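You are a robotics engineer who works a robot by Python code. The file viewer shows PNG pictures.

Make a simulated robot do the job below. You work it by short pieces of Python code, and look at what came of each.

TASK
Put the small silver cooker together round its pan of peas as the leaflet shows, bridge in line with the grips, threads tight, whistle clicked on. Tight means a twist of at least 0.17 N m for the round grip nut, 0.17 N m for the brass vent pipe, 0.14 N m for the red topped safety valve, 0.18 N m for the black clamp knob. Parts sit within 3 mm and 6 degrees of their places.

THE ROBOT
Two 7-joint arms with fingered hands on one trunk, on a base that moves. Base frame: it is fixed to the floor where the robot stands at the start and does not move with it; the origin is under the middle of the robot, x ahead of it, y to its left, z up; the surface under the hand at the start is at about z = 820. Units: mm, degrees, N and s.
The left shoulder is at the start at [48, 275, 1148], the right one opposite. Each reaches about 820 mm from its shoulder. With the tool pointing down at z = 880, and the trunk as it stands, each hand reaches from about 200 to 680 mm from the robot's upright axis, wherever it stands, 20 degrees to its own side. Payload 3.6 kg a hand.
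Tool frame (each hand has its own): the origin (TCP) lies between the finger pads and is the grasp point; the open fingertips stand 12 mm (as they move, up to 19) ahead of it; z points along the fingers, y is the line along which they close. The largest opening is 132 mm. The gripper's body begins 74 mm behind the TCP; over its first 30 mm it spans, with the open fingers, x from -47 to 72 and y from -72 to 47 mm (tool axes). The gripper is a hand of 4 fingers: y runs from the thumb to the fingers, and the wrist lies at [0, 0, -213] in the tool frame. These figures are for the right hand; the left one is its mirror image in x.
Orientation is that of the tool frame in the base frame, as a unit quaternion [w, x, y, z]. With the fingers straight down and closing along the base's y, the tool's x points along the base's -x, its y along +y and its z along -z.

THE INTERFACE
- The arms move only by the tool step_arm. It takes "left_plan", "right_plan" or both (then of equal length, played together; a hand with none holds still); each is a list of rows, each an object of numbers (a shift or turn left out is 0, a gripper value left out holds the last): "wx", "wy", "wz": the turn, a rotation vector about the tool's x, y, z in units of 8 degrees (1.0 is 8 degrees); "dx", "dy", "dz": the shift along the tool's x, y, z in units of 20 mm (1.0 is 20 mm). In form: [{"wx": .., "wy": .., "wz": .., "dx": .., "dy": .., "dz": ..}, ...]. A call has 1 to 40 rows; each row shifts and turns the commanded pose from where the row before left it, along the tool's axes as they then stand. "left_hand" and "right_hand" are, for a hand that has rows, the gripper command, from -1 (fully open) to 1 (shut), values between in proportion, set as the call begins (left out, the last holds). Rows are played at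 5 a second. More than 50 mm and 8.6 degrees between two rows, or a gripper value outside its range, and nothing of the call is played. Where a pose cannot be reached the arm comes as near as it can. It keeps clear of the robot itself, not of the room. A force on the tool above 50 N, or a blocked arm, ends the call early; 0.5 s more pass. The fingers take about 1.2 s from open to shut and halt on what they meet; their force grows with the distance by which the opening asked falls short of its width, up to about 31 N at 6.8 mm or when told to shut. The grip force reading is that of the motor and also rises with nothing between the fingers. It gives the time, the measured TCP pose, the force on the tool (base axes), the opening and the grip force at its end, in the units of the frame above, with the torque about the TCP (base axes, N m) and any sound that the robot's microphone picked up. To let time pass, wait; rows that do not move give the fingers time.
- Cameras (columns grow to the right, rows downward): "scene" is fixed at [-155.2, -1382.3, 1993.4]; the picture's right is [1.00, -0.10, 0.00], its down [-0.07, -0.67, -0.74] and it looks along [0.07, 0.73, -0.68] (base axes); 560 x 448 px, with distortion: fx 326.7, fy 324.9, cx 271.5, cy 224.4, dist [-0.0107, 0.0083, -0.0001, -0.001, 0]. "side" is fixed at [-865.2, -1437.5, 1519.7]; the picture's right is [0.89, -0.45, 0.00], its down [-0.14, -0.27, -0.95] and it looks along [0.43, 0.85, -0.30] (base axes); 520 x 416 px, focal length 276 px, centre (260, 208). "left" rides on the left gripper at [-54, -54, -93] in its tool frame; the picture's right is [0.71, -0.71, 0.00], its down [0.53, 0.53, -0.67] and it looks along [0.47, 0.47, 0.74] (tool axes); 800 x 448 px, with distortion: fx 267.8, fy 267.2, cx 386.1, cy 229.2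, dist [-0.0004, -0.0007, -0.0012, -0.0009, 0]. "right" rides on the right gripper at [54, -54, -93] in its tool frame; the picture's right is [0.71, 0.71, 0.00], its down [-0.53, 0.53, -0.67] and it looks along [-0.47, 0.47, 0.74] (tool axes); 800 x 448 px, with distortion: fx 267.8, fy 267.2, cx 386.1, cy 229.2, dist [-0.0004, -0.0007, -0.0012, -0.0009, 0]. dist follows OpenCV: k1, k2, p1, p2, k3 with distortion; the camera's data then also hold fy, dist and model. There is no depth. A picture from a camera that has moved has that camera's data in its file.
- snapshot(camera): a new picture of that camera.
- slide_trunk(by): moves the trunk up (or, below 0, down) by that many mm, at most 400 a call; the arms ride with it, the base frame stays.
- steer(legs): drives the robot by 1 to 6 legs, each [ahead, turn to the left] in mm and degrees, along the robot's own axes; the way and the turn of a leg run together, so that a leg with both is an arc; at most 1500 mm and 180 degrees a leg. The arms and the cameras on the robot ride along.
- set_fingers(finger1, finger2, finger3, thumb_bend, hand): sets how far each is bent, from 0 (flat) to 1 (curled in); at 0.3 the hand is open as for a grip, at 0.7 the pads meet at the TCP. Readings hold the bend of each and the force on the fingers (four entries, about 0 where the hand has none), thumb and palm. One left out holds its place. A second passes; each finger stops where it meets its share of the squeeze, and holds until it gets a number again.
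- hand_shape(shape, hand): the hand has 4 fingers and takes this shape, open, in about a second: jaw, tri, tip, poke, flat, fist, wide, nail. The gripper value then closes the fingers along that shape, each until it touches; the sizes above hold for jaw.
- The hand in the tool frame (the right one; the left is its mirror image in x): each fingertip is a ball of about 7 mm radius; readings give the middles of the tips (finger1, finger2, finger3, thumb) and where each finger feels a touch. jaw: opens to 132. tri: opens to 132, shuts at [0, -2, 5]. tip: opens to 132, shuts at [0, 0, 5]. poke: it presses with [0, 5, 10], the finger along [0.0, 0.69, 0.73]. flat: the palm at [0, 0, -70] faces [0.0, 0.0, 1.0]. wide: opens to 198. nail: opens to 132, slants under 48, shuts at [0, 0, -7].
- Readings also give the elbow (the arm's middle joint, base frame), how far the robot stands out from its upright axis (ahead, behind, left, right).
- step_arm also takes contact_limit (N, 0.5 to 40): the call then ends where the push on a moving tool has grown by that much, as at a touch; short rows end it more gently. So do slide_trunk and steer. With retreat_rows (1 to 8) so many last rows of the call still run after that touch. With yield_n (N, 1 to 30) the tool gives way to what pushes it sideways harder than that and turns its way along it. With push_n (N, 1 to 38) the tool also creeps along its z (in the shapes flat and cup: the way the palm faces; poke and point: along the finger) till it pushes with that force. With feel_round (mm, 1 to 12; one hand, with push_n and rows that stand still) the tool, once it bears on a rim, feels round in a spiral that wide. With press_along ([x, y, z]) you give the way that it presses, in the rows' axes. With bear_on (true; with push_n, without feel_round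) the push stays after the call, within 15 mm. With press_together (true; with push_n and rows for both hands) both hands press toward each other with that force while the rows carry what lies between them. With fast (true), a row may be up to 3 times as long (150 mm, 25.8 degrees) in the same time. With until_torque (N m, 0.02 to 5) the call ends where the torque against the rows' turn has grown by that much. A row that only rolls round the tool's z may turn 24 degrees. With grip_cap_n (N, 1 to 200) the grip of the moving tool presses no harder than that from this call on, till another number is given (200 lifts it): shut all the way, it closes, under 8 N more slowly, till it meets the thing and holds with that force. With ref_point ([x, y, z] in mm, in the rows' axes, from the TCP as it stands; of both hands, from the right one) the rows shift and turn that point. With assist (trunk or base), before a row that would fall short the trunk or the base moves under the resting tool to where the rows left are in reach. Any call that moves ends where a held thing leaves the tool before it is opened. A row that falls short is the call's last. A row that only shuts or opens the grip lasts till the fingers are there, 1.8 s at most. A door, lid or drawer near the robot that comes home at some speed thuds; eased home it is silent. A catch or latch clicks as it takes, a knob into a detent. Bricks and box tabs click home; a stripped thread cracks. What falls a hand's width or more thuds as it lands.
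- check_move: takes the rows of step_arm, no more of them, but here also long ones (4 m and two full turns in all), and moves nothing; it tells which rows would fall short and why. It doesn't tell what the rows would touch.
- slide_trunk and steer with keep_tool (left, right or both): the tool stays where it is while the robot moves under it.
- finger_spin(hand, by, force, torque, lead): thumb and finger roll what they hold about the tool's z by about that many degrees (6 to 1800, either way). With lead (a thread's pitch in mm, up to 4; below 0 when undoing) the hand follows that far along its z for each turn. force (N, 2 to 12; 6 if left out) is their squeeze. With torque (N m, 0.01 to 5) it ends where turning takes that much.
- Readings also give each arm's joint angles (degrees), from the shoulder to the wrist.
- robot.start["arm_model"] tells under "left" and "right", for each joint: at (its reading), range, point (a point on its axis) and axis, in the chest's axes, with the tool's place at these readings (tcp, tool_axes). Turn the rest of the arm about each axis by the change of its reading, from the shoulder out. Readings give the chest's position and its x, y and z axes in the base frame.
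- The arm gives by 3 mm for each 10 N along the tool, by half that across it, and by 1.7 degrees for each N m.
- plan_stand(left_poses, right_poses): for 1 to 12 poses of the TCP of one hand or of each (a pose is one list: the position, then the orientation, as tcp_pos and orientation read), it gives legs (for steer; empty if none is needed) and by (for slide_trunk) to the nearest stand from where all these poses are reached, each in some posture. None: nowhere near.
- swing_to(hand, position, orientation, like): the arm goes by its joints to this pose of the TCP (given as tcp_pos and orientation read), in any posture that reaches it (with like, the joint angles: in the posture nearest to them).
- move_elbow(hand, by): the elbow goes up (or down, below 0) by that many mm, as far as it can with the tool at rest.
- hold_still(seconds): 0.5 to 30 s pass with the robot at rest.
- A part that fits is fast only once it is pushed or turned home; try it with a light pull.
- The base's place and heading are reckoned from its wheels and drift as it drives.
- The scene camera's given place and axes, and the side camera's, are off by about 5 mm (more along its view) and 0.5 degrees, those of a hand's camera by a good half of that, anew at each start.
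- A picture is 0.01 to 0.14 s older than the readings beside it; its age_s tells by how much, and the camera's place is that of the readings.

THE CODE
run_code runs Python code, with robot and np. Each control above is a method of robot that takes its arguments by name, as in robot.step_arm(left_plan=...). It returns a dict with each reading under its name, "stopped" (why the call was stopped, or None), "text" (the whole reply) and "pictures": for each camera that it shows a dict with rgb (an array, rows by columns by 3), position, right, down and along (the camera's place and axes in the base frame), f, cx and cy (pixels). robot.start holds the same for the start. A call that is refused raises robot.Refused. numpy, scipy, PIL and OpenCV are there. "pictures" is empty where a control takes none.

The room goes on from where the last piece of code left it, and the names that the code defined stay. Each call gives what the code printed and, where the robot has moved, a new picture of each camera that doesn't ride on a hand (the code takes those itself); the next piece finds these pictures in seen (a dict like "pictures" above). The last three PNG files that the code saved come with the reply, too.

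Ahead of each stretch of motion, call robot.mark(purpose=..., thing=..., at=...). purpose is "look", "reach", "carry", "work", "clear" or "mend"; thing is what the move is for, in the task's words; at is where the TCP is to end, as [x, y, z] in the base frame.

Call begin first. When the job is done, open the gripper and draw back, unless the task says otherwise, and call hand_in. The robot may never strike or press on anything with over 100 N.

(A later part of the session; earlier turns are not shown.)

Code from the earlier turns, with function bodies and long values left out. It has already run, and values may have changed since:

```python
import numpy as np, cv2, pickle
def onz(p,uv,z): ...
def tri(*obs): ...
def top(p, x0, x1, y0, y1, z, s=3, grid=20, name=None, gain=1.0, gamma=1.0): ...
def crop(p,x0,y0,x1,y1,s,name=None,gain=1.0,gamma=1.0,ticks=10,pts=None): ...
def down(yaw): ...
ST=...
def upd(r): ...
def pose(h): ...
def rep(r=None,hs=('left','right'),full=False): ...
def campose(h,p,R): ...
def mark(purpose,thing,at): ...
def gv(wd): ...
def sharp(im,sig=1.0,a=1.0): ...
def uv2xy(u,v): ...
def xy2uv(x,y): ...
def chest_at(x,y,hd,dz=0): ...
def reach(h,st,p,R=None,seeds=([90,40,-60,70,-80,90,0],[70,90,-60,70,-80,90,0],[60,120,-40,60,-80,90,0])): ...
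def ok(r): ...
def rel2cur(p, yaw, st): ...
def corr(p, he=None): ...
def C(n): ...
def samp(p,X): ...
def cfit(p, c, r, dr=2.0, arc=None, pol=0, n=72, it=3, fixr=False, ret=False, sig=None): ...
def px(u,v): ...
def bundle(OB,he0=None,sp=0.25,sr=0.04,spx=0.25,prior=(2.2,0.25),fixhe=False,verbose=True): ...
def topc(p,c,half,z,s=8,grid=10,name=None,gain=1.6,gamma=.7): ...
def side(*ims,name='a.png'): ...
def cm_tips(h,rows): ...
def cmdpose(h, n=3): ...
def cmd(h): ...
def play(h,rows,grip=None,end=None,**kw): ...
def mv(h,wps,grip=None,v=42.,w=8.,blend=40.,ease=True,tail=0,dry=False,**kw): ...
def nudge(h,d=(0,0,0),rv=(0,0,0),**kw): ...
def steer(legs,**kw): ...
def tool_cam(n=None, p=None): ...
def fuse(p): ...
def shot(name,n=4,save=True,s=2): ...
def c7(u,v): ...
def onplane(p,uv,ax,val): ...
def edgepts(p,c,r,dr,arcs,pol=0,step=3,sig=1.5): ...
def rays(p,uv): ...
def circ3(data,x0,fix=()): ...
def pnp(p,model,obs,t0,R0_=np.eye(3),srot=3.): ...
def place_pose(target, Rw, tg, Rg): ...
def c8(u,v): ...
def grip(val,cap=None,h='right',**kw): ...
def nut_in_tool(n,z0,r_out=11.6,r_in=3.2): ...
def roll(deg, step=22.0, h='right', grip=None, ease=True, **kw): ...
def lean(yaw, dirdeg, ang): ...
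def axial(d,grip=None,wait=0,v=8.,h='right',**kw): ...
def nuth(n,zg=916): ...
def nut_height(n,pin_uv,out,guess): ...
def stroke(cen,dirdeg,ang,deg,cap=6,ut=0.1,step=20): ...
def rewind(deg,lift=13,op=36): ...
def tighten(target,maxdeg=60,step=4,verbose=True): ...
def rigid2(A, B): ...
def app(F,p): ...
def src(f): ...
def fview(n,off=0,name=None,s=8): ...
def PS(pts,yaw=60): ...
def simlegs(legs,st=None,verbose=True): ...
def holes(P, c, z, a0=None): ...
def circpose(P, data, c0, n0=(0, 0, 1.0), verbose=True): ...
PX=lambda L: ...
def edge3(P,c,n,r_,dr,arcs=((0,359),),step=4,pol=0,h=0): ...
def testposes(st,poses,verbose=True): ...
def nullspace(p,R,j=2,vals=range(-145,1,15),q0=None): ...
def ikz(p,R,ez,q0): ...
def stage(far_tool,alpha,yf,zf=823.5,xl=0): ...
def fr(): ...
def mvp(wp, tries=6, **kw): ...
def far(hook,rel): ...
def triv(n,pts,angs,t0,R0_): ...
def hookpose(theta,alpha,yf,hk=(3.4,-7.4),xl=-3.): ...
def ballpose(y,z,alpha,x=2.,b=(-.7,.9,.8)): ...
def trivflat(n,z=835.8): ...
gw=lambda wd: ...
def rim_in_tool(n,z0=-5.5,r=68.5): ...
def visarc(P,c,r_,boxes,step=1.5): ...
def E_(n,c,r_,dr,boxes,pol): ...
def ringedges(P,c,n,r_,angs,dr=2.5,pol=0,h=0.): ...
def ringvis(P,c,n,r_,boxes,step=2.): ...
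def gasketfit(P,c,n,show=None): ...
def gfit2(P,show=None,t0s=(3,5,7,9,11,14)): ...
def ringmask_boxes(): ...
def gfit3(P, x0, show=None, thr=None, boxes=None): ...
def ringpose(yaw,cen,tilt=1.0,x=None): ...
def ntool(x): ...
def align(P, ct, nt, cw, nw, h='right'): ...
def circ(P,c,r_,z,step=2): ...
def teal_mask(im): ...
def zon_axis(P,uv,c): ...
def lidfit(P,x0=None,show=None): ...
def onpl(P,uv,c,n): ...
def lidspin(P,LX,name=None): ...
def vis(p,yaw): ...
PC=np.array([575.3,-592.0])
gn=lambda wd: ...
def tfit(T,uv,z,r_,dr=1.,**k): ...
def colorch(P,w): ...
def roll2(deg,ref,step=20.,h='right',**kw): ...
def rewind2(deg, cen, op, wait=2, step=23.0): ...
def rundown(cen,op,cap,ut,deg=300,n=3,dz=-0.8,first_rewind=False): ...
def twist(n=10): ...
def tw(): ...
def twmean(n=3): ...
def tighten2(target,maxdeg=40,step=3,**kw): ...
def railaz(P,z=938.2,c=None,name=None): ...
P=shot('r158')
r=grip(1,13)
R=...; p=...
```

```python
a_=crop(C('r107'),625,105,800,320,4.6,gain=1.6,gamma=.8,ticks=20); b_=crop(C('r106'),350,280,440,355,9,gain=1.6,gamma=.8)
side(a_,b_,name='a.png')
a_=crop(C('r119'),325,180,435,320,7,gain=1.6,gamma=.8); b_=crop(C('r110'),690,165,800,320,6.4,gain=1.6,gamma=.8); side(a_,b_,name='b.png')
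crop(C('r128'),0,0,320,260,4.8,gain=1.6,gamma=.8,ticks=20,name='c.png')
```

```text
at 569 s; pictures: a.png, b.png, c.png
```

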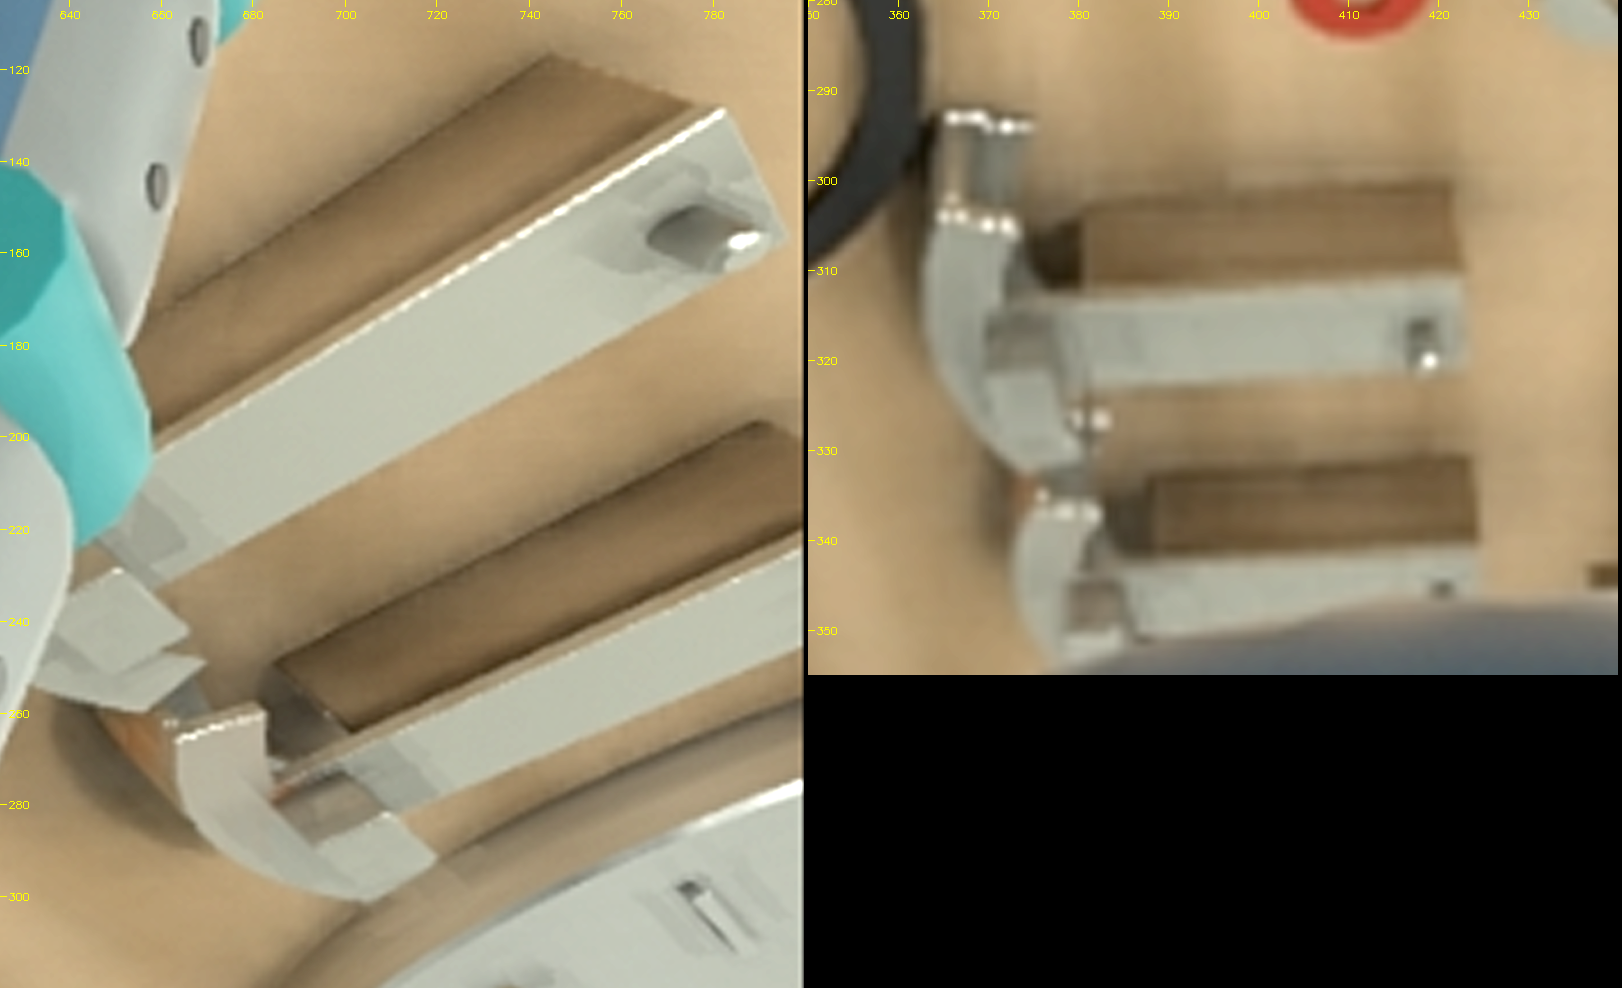

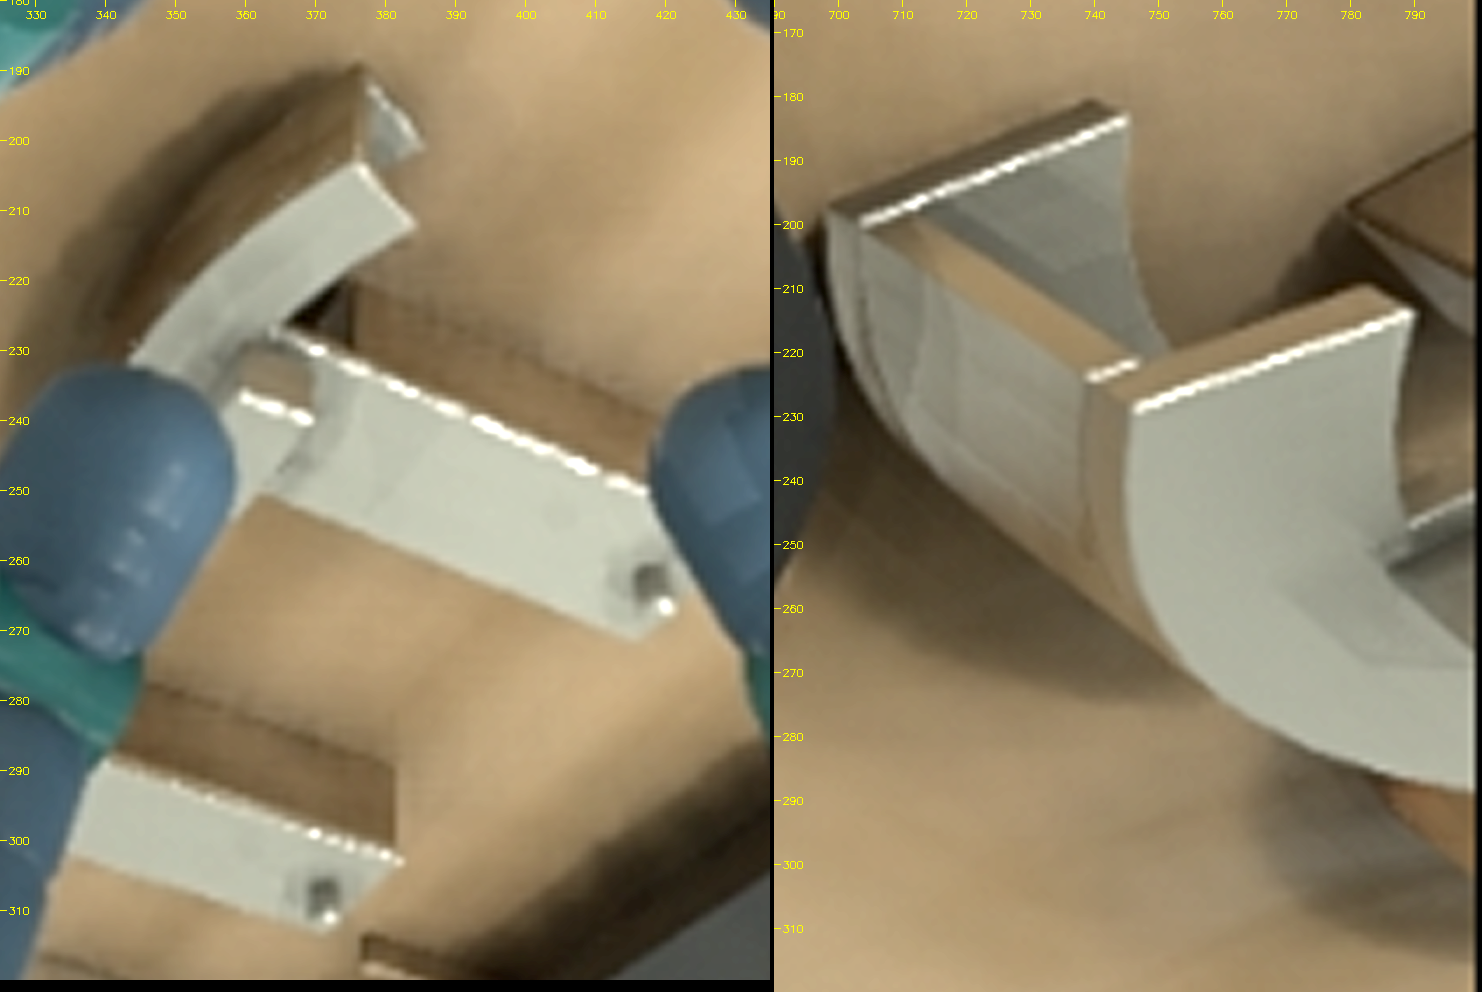

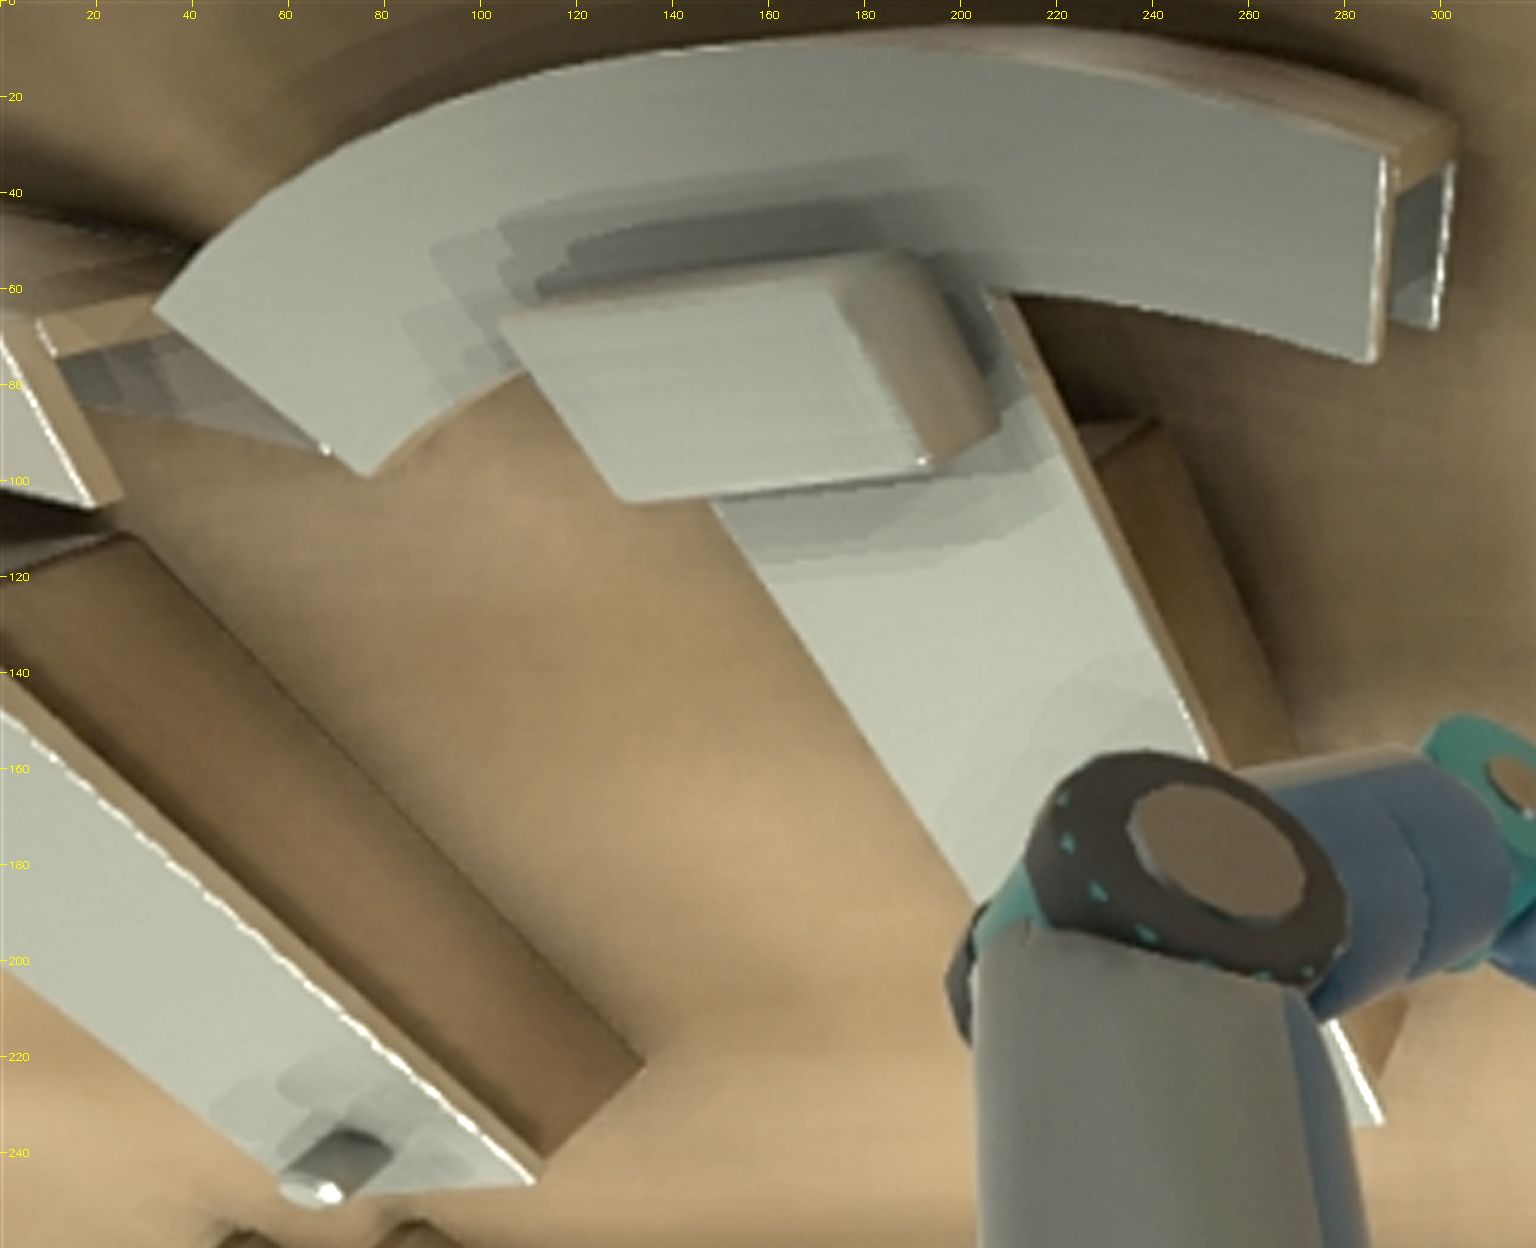

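```python
r106,r107,r110,r119,r128=[C(n) for n in ('r106','r107','r110','r119','r128')]
def T_(name,*o): X,e=tri(*o); print(name,np.round(X,1),e); return X
A=T_('upper lip inner corner',(r119,(384.3,212)),(r110,(789.5,214)),(r106,(373,305.2)))
B=T_('upper lip outer corner',(r119,(376,203.3)),(r110,(746,229)),(r106,(364.5,304)))
Cc=T_('lower lip inner top corner',(r119,(385.3,201)),(r110,(745,183.5)),(r106,(374.7,294)))
D=T_('lower lip outer top corner',(r119,(377.5,192.7)),(r110,(703.3,199.7)),(r106,(365.5,293)))
print('lower lip bottom', zon_axis(r110,(740,180.5),Cc),'upper lip underside',zon_axis(r110,(782.3,209.5),A))
E=T_('arm end near corner',(r107,(782.5,129)),(r106,(422.7,311.5)))
F=T_('arm end far corner',(r107,(796,158)),(r119,(416,271.5)),(r106,(423.5,321)))
G=T_('pin top',(r107,(786.5,159)),(r119,(419.3,266.8)),(r106,(418.8,320.3)))
H=T_('tab top near inner',(r107,(650.5,229)),(r119,(369.3,240)),(r106,(377.5,321)))
I=T_('tab top far inner',(r107,(666,243)),(r106,(380,330)))
for nm,uv,z in (('tab',(193.5,97),H[2]),('tab',(173,60),H[2]),('tab',(104,66),H[2]),('tab',(130,104.5),H[2]),('lipin',(286,75),A[2]),('lipout',(288.5,32),A[2]),('lipin2',(76.5,99),A[2]),('lipout2',(32,64),A[2]),('armend',(288,234),A[2]),('arm root',(207,61),A[2]),('armend2',(111,246.5),A[2])):
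    print(nm,onz(r128,uv,z))
top(r128,670,800,-60,170,A[2],s=7,grid=10,name='a.png',gain=1.5)
```

```text
upper lip inner corner [758.2 -32.3 852.7] [0.27, 0.13, 0.14]
upper lip outer corner [769.8 -38.4 853. ] [0.23, 0.28, 0.29]
lower lip inner top corner [756.4 -30.4 831.5] [0.19, 0.14, 0.31]
lower lip outer top corner [769.1 -37.4 832.6] [1.62, 0.97, 0.89]
lower lip bottom (np.float64(829.2), np.float64(0.55)) upper lip underside (np.float64(850.1), np.float64(0.75))
arm end near corner [684.3   2.1 851.6] [0.06, 0.06]
arm end far corner [686.7  29.4 852.7] [0.92, 0.96, 0.86]
pin top [693.   13.2 860. ] [0.71, 0.77, 0.45]
tab top near inner [758.6  -0.9 862.2] [1.16, 0.87, 1.15]
tab top far inner [761.9  37.1 856.4] [1.25, 1.25]
tab [759.12   1.89 862.2 ]
tab [770.03   1.27 862.2 ]
tab [772.15  24.18 862.2 ]
tab [760.51  25.32 862.2 ]
lipin [758.74 -28.59 852.68]
lipout [770.32 -34.53 852.68]
lipin2 [764.03  52.79 852.68]
lipout2 [776.45  57.52 852.68]
armend [684.82   2.61 852.68]
arm root [767.24  -3.43 852.68]
armend2 [691.79 108.1  852.68]
at 569 s; pictures: a.png
```

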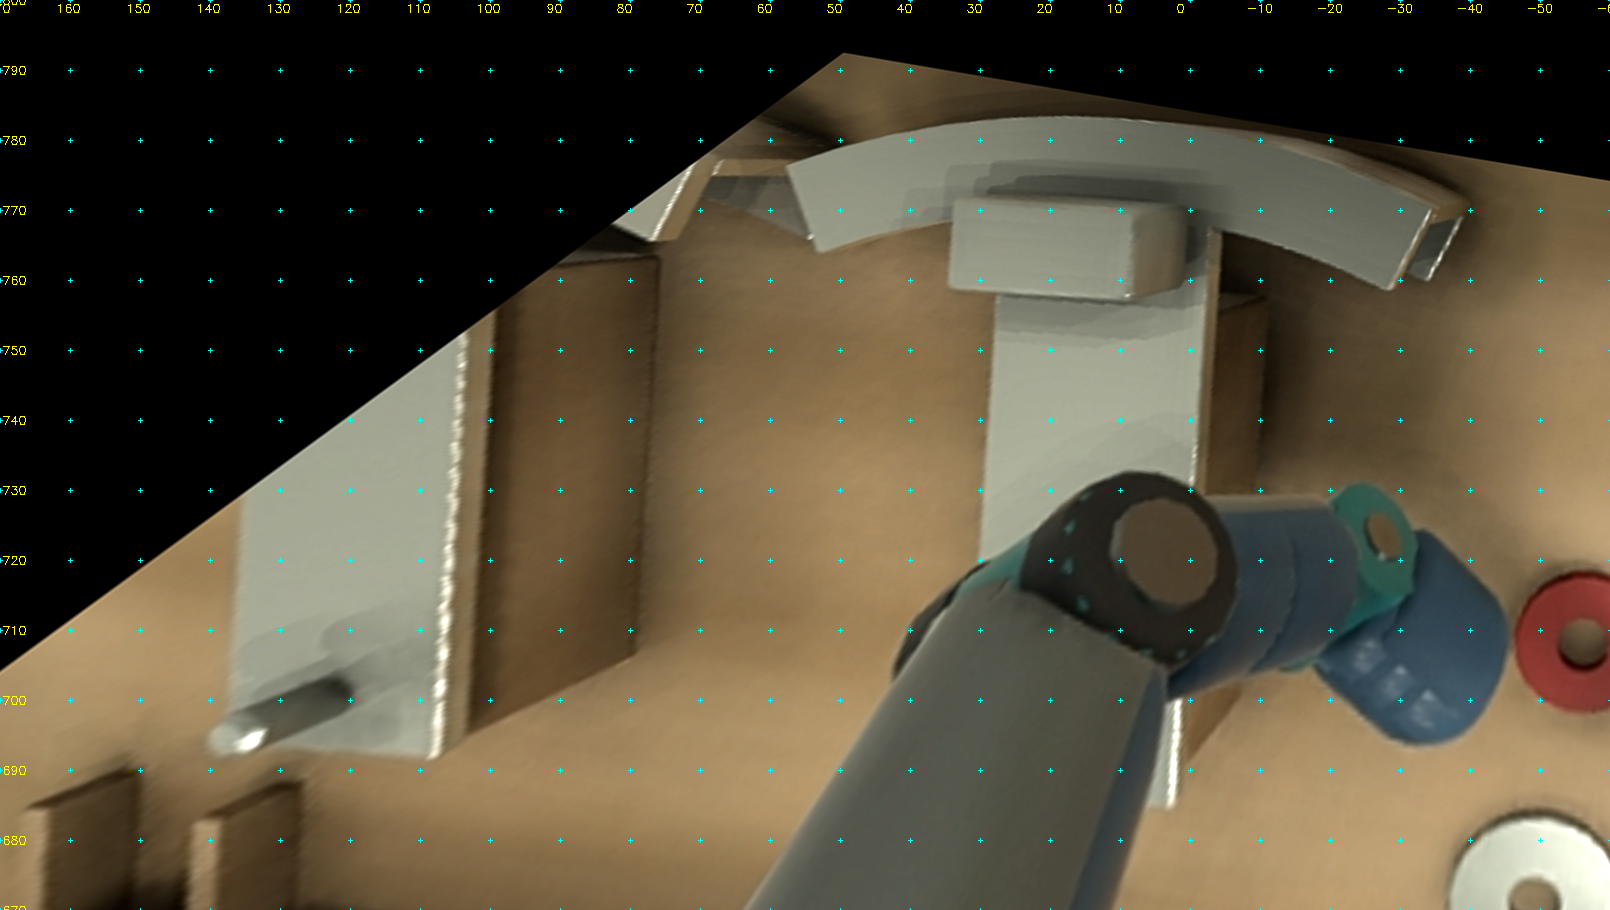

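```python
mark('clear','red topped safety valve',[507,-638,1005])
p,R=cmd('right')
r=play('right',[dict(dx=0.)]*2,gv(40),(p,R))
r=mv('right',[(p+[0,0,40],R),(np.array([545,-590,1030.]),down(40))],v=30,blend=20); rep(r,'right')
P=shot('r159')
K1=np.array([765.4,13.1,853.3])
mark('reach','clamp',[765.4,13.1,866])
wp=[(np.array([650,-330,1020.]),down(22)),(np.array([755,-10,945.]),down(0)),(np.r_[K1[:2],905.],down(-4.2))]
mv('right',wp+[(np.r_[K1[:2],865.],down(-4.2))],dry=True)
r=mv('right',wp); rep(r,'right')
P=shot('r160')
```

```text
-> off target by [ 1.1 -0.6 -0.4] [ 0.18  0.19 -0.01]
stopped: None t 571.8
right p [ 546.1 -590.6 1029.6] yaw 40.0 z [-0.003, 0.003, -1.0] F [-1.1, -0.2, -0.5] T [-0.01, 0.03, -0.02] w 40.7 g 0.1 jaw ff [0.1, 0.1, 0.0, 0.0, 0.0, 0.0] q [13.0, 143.4, -68.1, 89.3, -25.4, 62.4, 19.0]
   right joints allow a turn about the tool's z of : [160.0, -210.0]
19 rows every row is in reach
right fingertips at the last pose, as now bent (base frame): [[739.0, 15.0, 860.0], [768.0, 40.0, 860.0], [793.0, 11.0, 860.0], [764.0, -14.0, 860.0]]
   -> off target by [-0.2  1.3 -1.5] [ 0.11 -0.    0.19]
stopped: None t 577.3
right p [765.2  14.4 903.5] yaw -4.0 z [0.0, 0.002, -1.0] F [0.9, -0.9, -0.3] T [0.02, 0.0, 0.0] w 40.7 g 0.0 jaw ff [0.0, 0.0, 0.0, 0.0, 0.0, 0.1] q [81.7, 40.1, -69.4, 56.7, -92.7, 89.0, 150.0]
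   right joints allow a turn about the tool's z of : [20.0, -320.0]
at 577 s; pictures: scene, side, r159.png, r160.png
```

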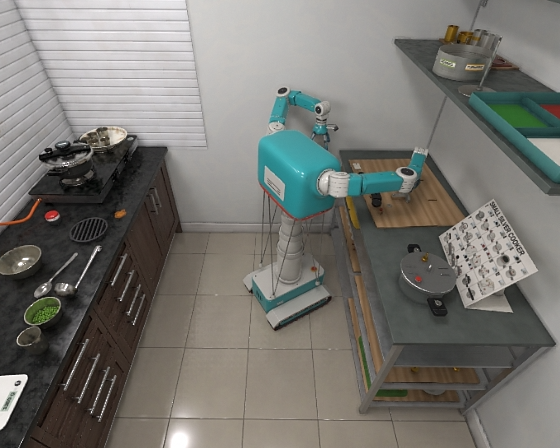

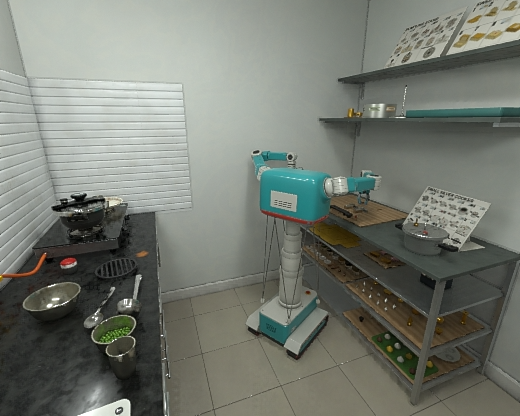

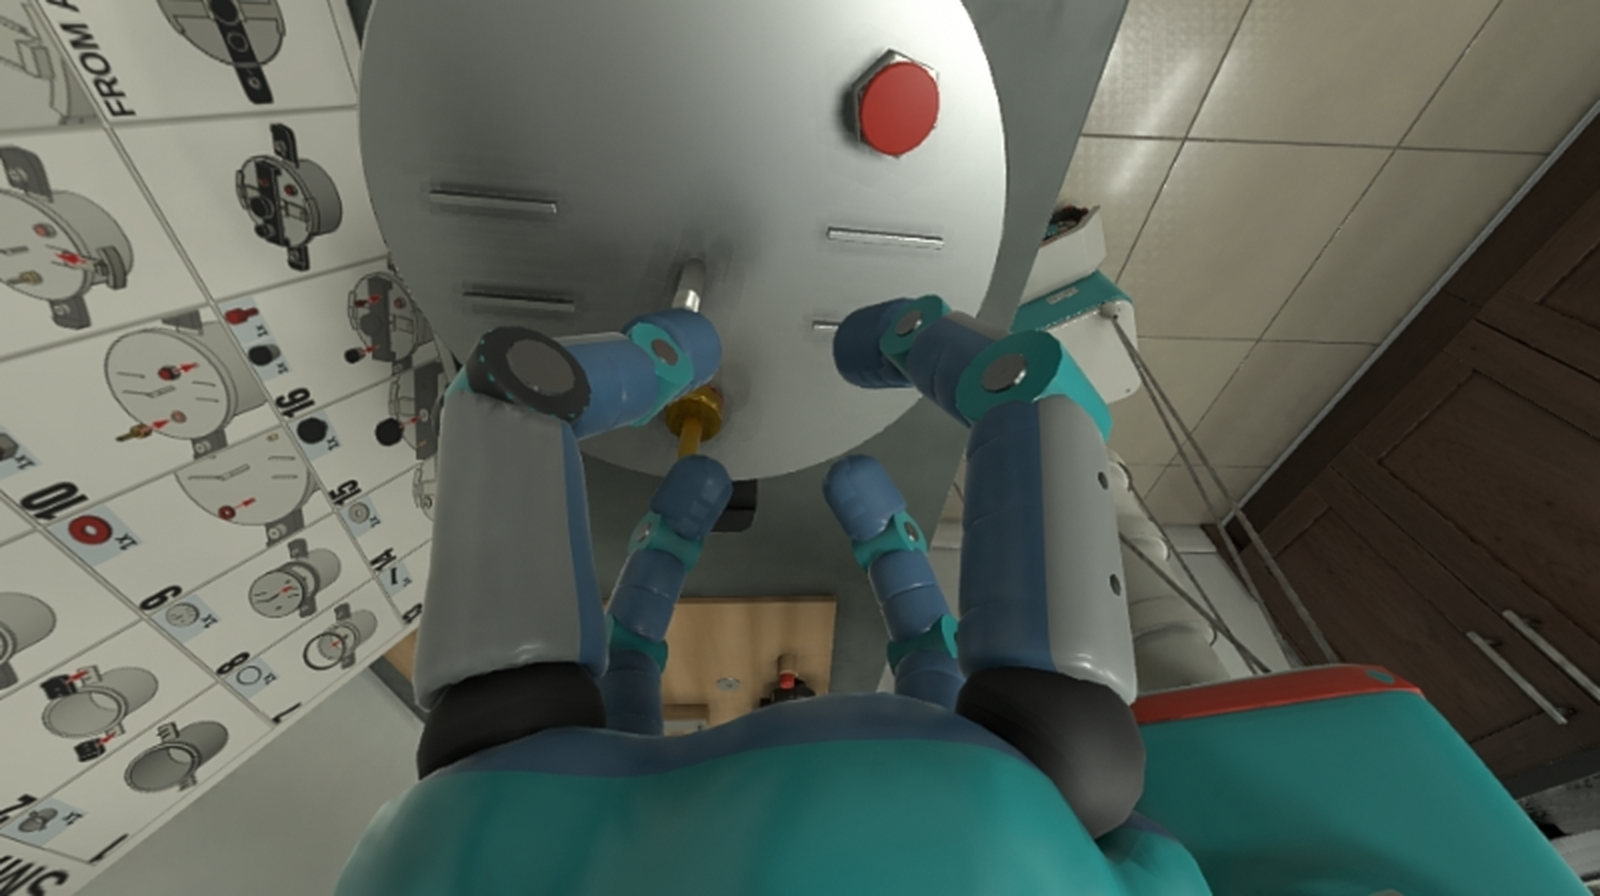

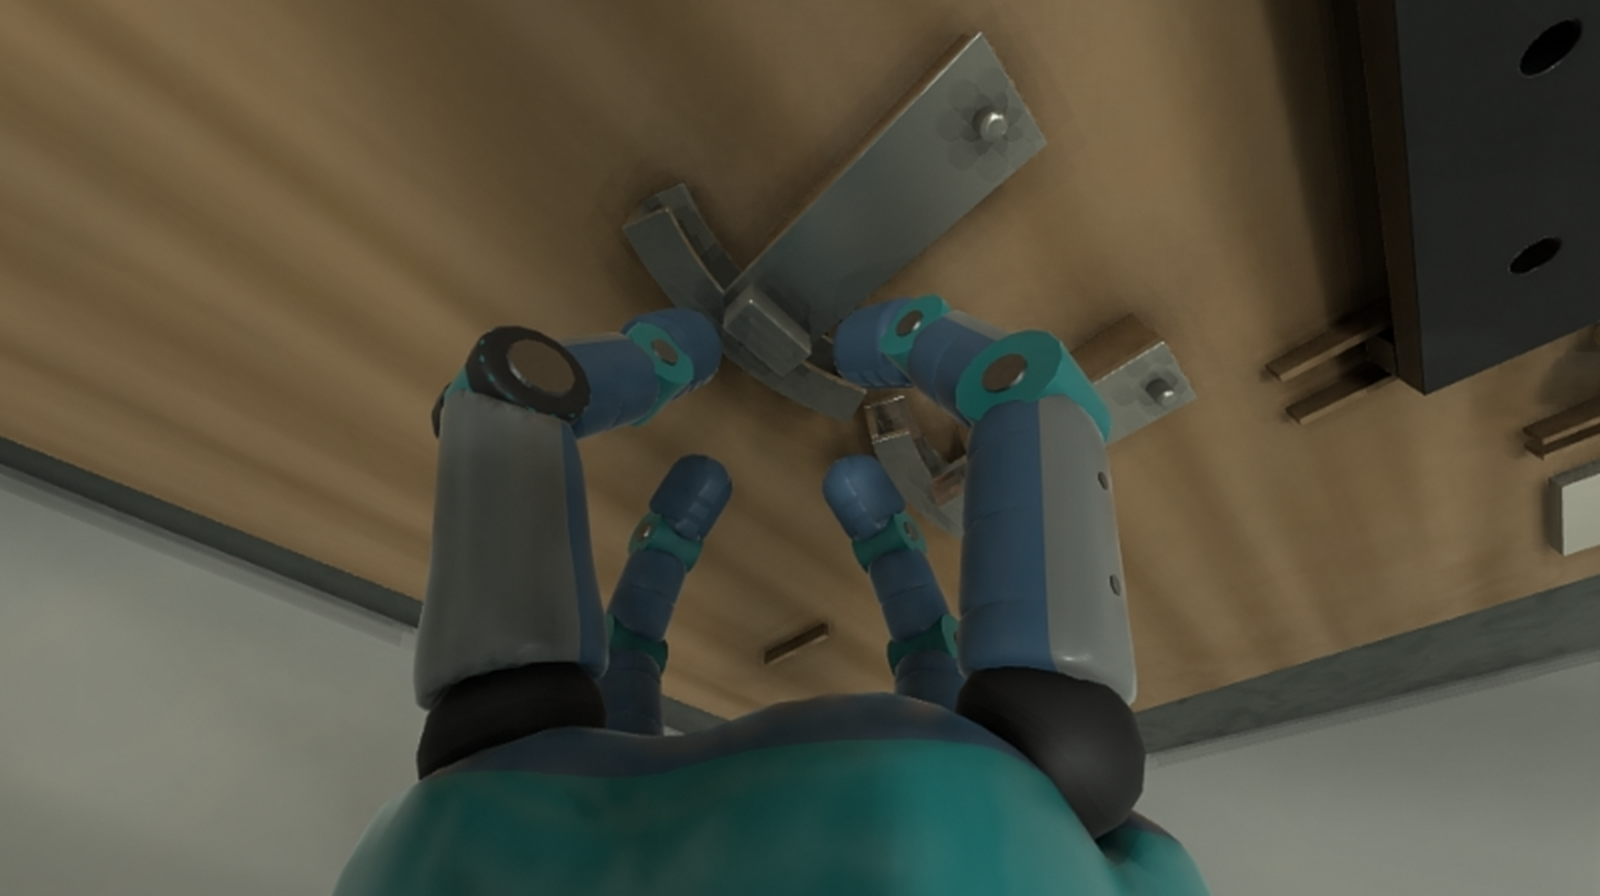

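```python
r160=C('r160')
T_('arm end near',(r160,px(979,35)),(r128,(288,234)))
T_('lip inner',(r160,px(666,209)),(r128,(286,75))); T_('lip outer',(r160,px(623,229)),(r128,(288.5,32)))
side(crop(r160,350,130,440,220,9,gain=2),top(r160,675,795,-45,65,853.3,s=7,grid=10,gain=2),name='a.png')
P=C('r159'); a=visarc(P,np.r_[PC,935],107.15,[(350,5,470,360),(950,5,1020,300),(735,400,920,490),(590,440,660,490)])
for z in (934.5,935.5): f=cfit(P,np.r_[574.9,-591.9,z],107.15,dr=4,arc=a,pol=-1); print(f)
top(P,470,680,-640,-545,938.2,s=7,grid=10,gain=1.3,name='b.png')
```

```text
arm end near [685.5   1.9 853.6] [0.1, 0.1]
lip inner [758.5 -28.6 852.1] [0.27, 0.27]
lip outer [770.2 -34.5 851.9] [0.22, 0.22]
{'c': array([ 574.9 , -593.15,  934.5 ]), 'r': 107.16094165037936, 'med': 0.15905556515656372, 'n': 105, 'uv': array([347.48, 133.92])}
{'c': array([ 574.72, -593.55,  935.5 ]), 'r': 106.59392902542648, 'med': 0.16826605763532143, 'n': 105, 'uv': array([347.48, 133.92])}
at 577 s; pictures: a.png, b.png
```

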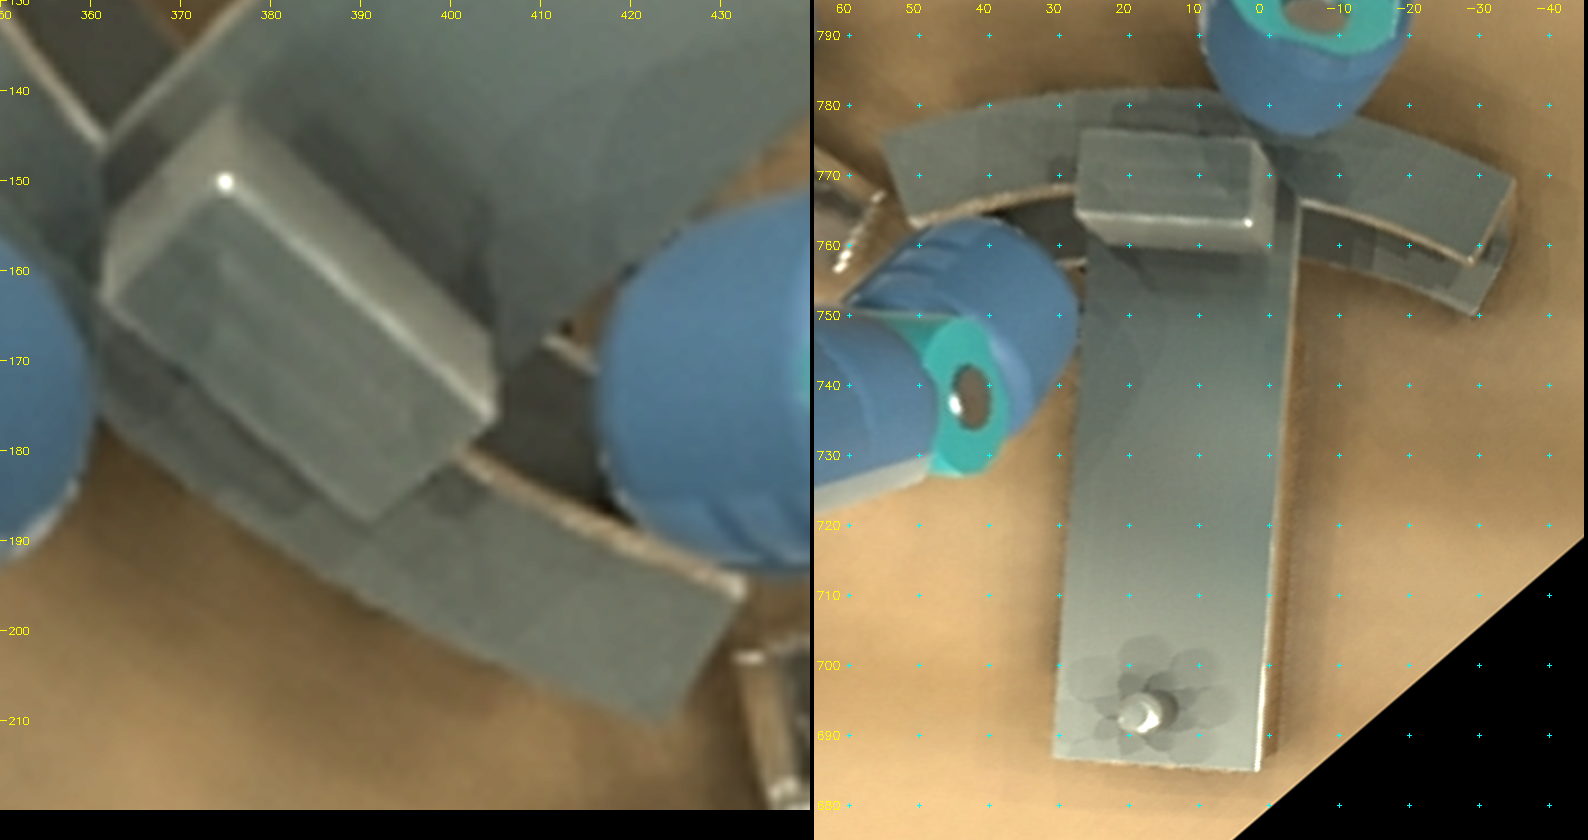

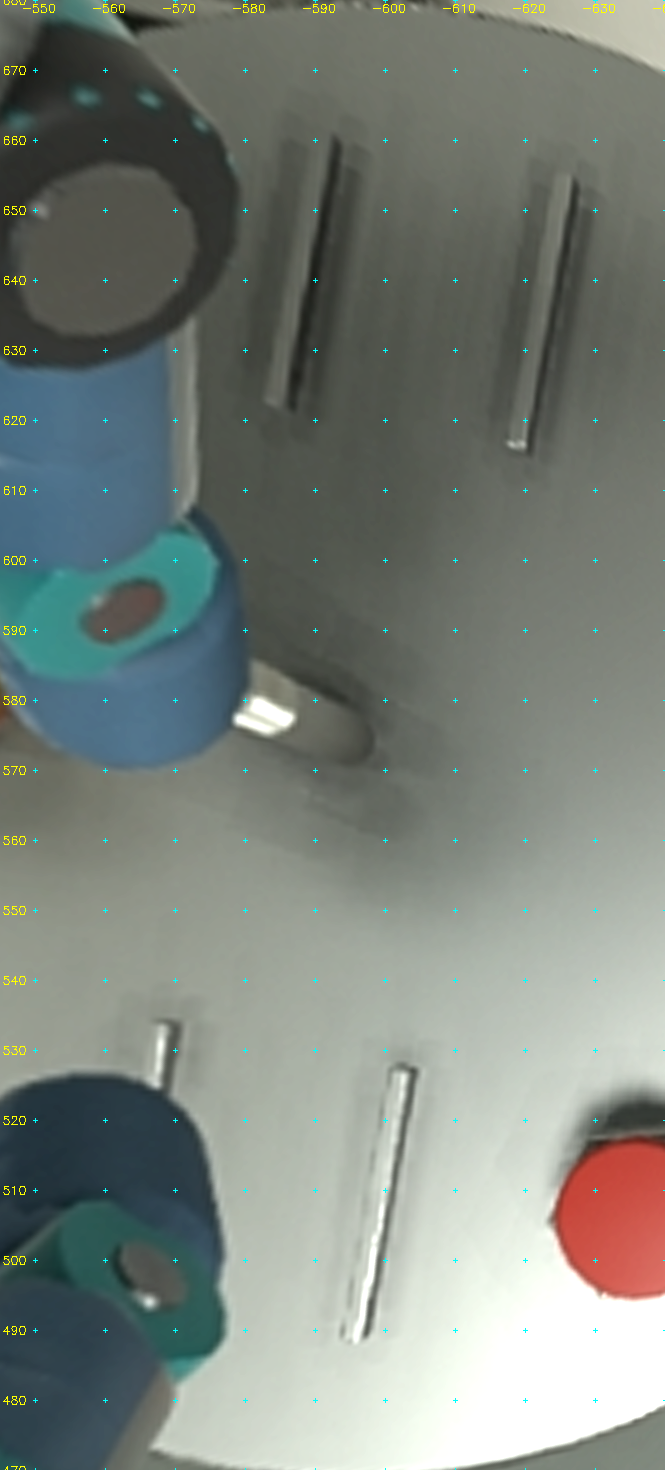

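```python
K1=np.array([765.9,10.7,852.9]); off=cmd('right')[0]-C('r160')['tp'][0]; print(off)
R=down(-4.3); t=np.r_[K1[:2]+off[:2]*.5,870.]
r=mv('right',[(t+[0,0,10],R),(t,R)],grip=gv(34),v=14,blend=5); rep(r,'right')
r=mv('right',[(t-[0,0,4],R)],v=2.5,ease=False,contact_limit=2); rep(r,'right'); fr()
P=shot('r161',save=False); crop(P,335,150,445,280,8,name='a.png',gain=2); print(P['tp'][0])
```

```text
[-0.2  -1.72  1.96]
   -> off target by [-2.7  -0.54 -0.5 ] [0.   0.   0.29]
stopped: None t 578.9
right p [763.1   9.3 869.5] yaw -4.0 z [0.0, 0.0, -1.0] F [-0.6, -0.3, -0.3] T [0.0, 0.02, 0.02] w 34.0 g 0.0 jaw ff [0.0, 0.0, 0.1, 0.0, 0.0, 0.0] q [78.7, 39.5, -70.2, 56.6, -93.9, 85.8, 149.8]
   right joints allow a turn about the tool's z of : [20.0, -320.0]
   -> off target by [-0.6  -0.44  0.9 ] [0.   0.   0.29]
stopped: stopped in row 2 (right hand): the force on the tool changed by as much as was asked; the commanded pose now lies on the row's line, as far along as the tool got t 580.2
right p [765.2   9.4 866.9] yaw -4.0 z [0.0, 0.0, -1.0] F [0.8, 0.5, -0.6] T [0.01, -0.01, 0.01] w 34.1 g 0.0 jaw ff [0.1, 0.0, 0.0, 0.0, 0.4, 0.1] q [78.4, 39.4, -70.3, 56.6, -94.0, 85.5, 149.8]
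   right_touch : [None, None, None, [-3.4, -24.6, 13.1]]
   right joints allow a turn about the tool's z of : [20.0, -320.0]
   stopped in row 2 (right hand) : the force on the tool changed by as much as was asked; the commanded pose now lies on the row's line, as far along as the tool got
   tips [[24.7, 0.2, 4.8], [-0.2, 23.1, 5.0], [-22.8, -0.7, 4.1], [-0.2, -23.6, 5.5]] [0.6, 0.6, 0.6, 0.6] 
   touch [None, None, None, [-3.4, -24.6, 13.1]]
[764.34   9.25 866.47]
at 580 s; pictures: scene, side, a.png
```

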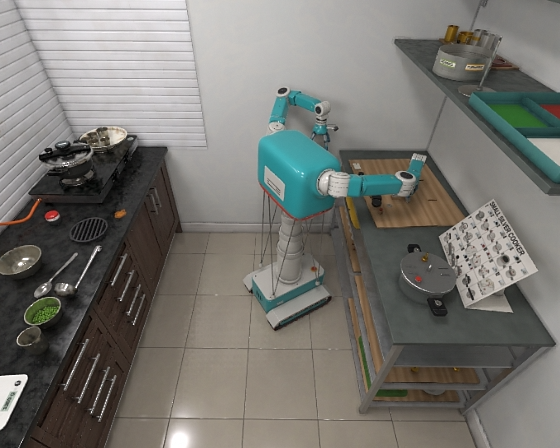

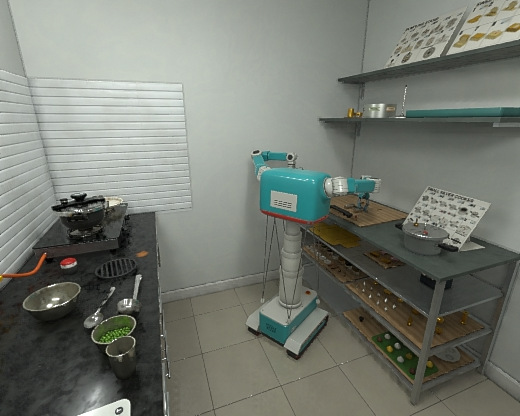

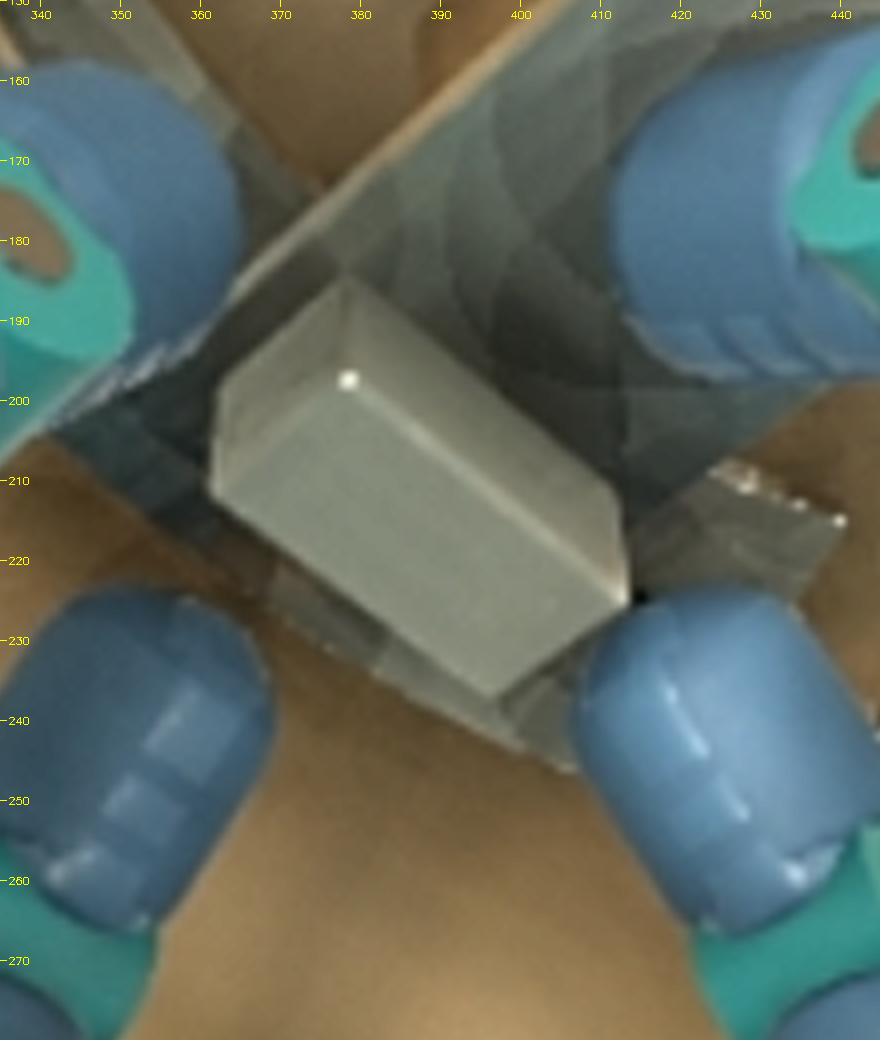

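```python
import inspect
print(pose('right'), cmd('right'))
print({k:v for k,v in ST.items() if k.startswith('right') or k.startswith('robot')})
P=shot('r162')
print(type(P), P.keys())
```

```text
(array([765.2,   9.4, 866.9]), array([[-1.  ,  0.07,  0.  ],
       [ 0.07,  1.  ,  0.  ],
       [ 0.  ,  0.  , -1.  ]])) (array([765.79,   9.88, 865.5 ]), array([[-1.  ,  0.08, -0.  ],
       [ 0.08,  1.  ,  0.  ],
       [ 0.  ,  0.  , -1.  ]]))
{'right_tcp_pos': [765.2, 9.4, 866.9], 'right_orientation': [0.0, 0.035, 0.999, 0.0], 'right_force': [0.8, 0.5, -0.6], 'right_torque': [0.01, -0.01, 0.01], 'right_width': 34.1, 'right_grip_force': 0.0, 'right_shape': 'jaw', 'right_bend': [0.6, 0.6, 0.6, 0.6], 'right_finger forces': [0.1, 0.0, 0.0, 0.0, 0.4, 0.1], 'right_fingertips': [[24.7, 0.2, 4.8], [-0.2, 23.1, 5.0], [-22.8, -0.7, 4.1], [-0.2, -23.6, 5.5]], 'right_joint angles': [78.4, 39.4, -70.3, 56.6, -94.0, 85.5, 149.8], 'right_elbow': [577.6, -211.3, 1105.5], 'robot x, y, heading': [113.7, 3.4, 23.3], 'right hand out of reach, approached as far as the arm can': 'row 9 (row 9: the arm is stretched; short by 15.0 mm and 3.0 degrees)', "right joints allow a turn about the tool's z of": [20.0, -320.0], 'right_mean force': [0.13, 0.6, -0.2], 'right_touch': [None, None, None, [-3.4, -24.6, 13.1]]}
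<class 'dict'> dict_keys(['position', 'right', 'down', 'along', 'f', 'cx', 'cy', 'fy', 'dist', 'model', 'age_s', 'rgb', 'f32', 'tcp', 'base', 'cmd', 'raw', 'tp'])
at 580 s; pictures: scene, side, r162.png
```

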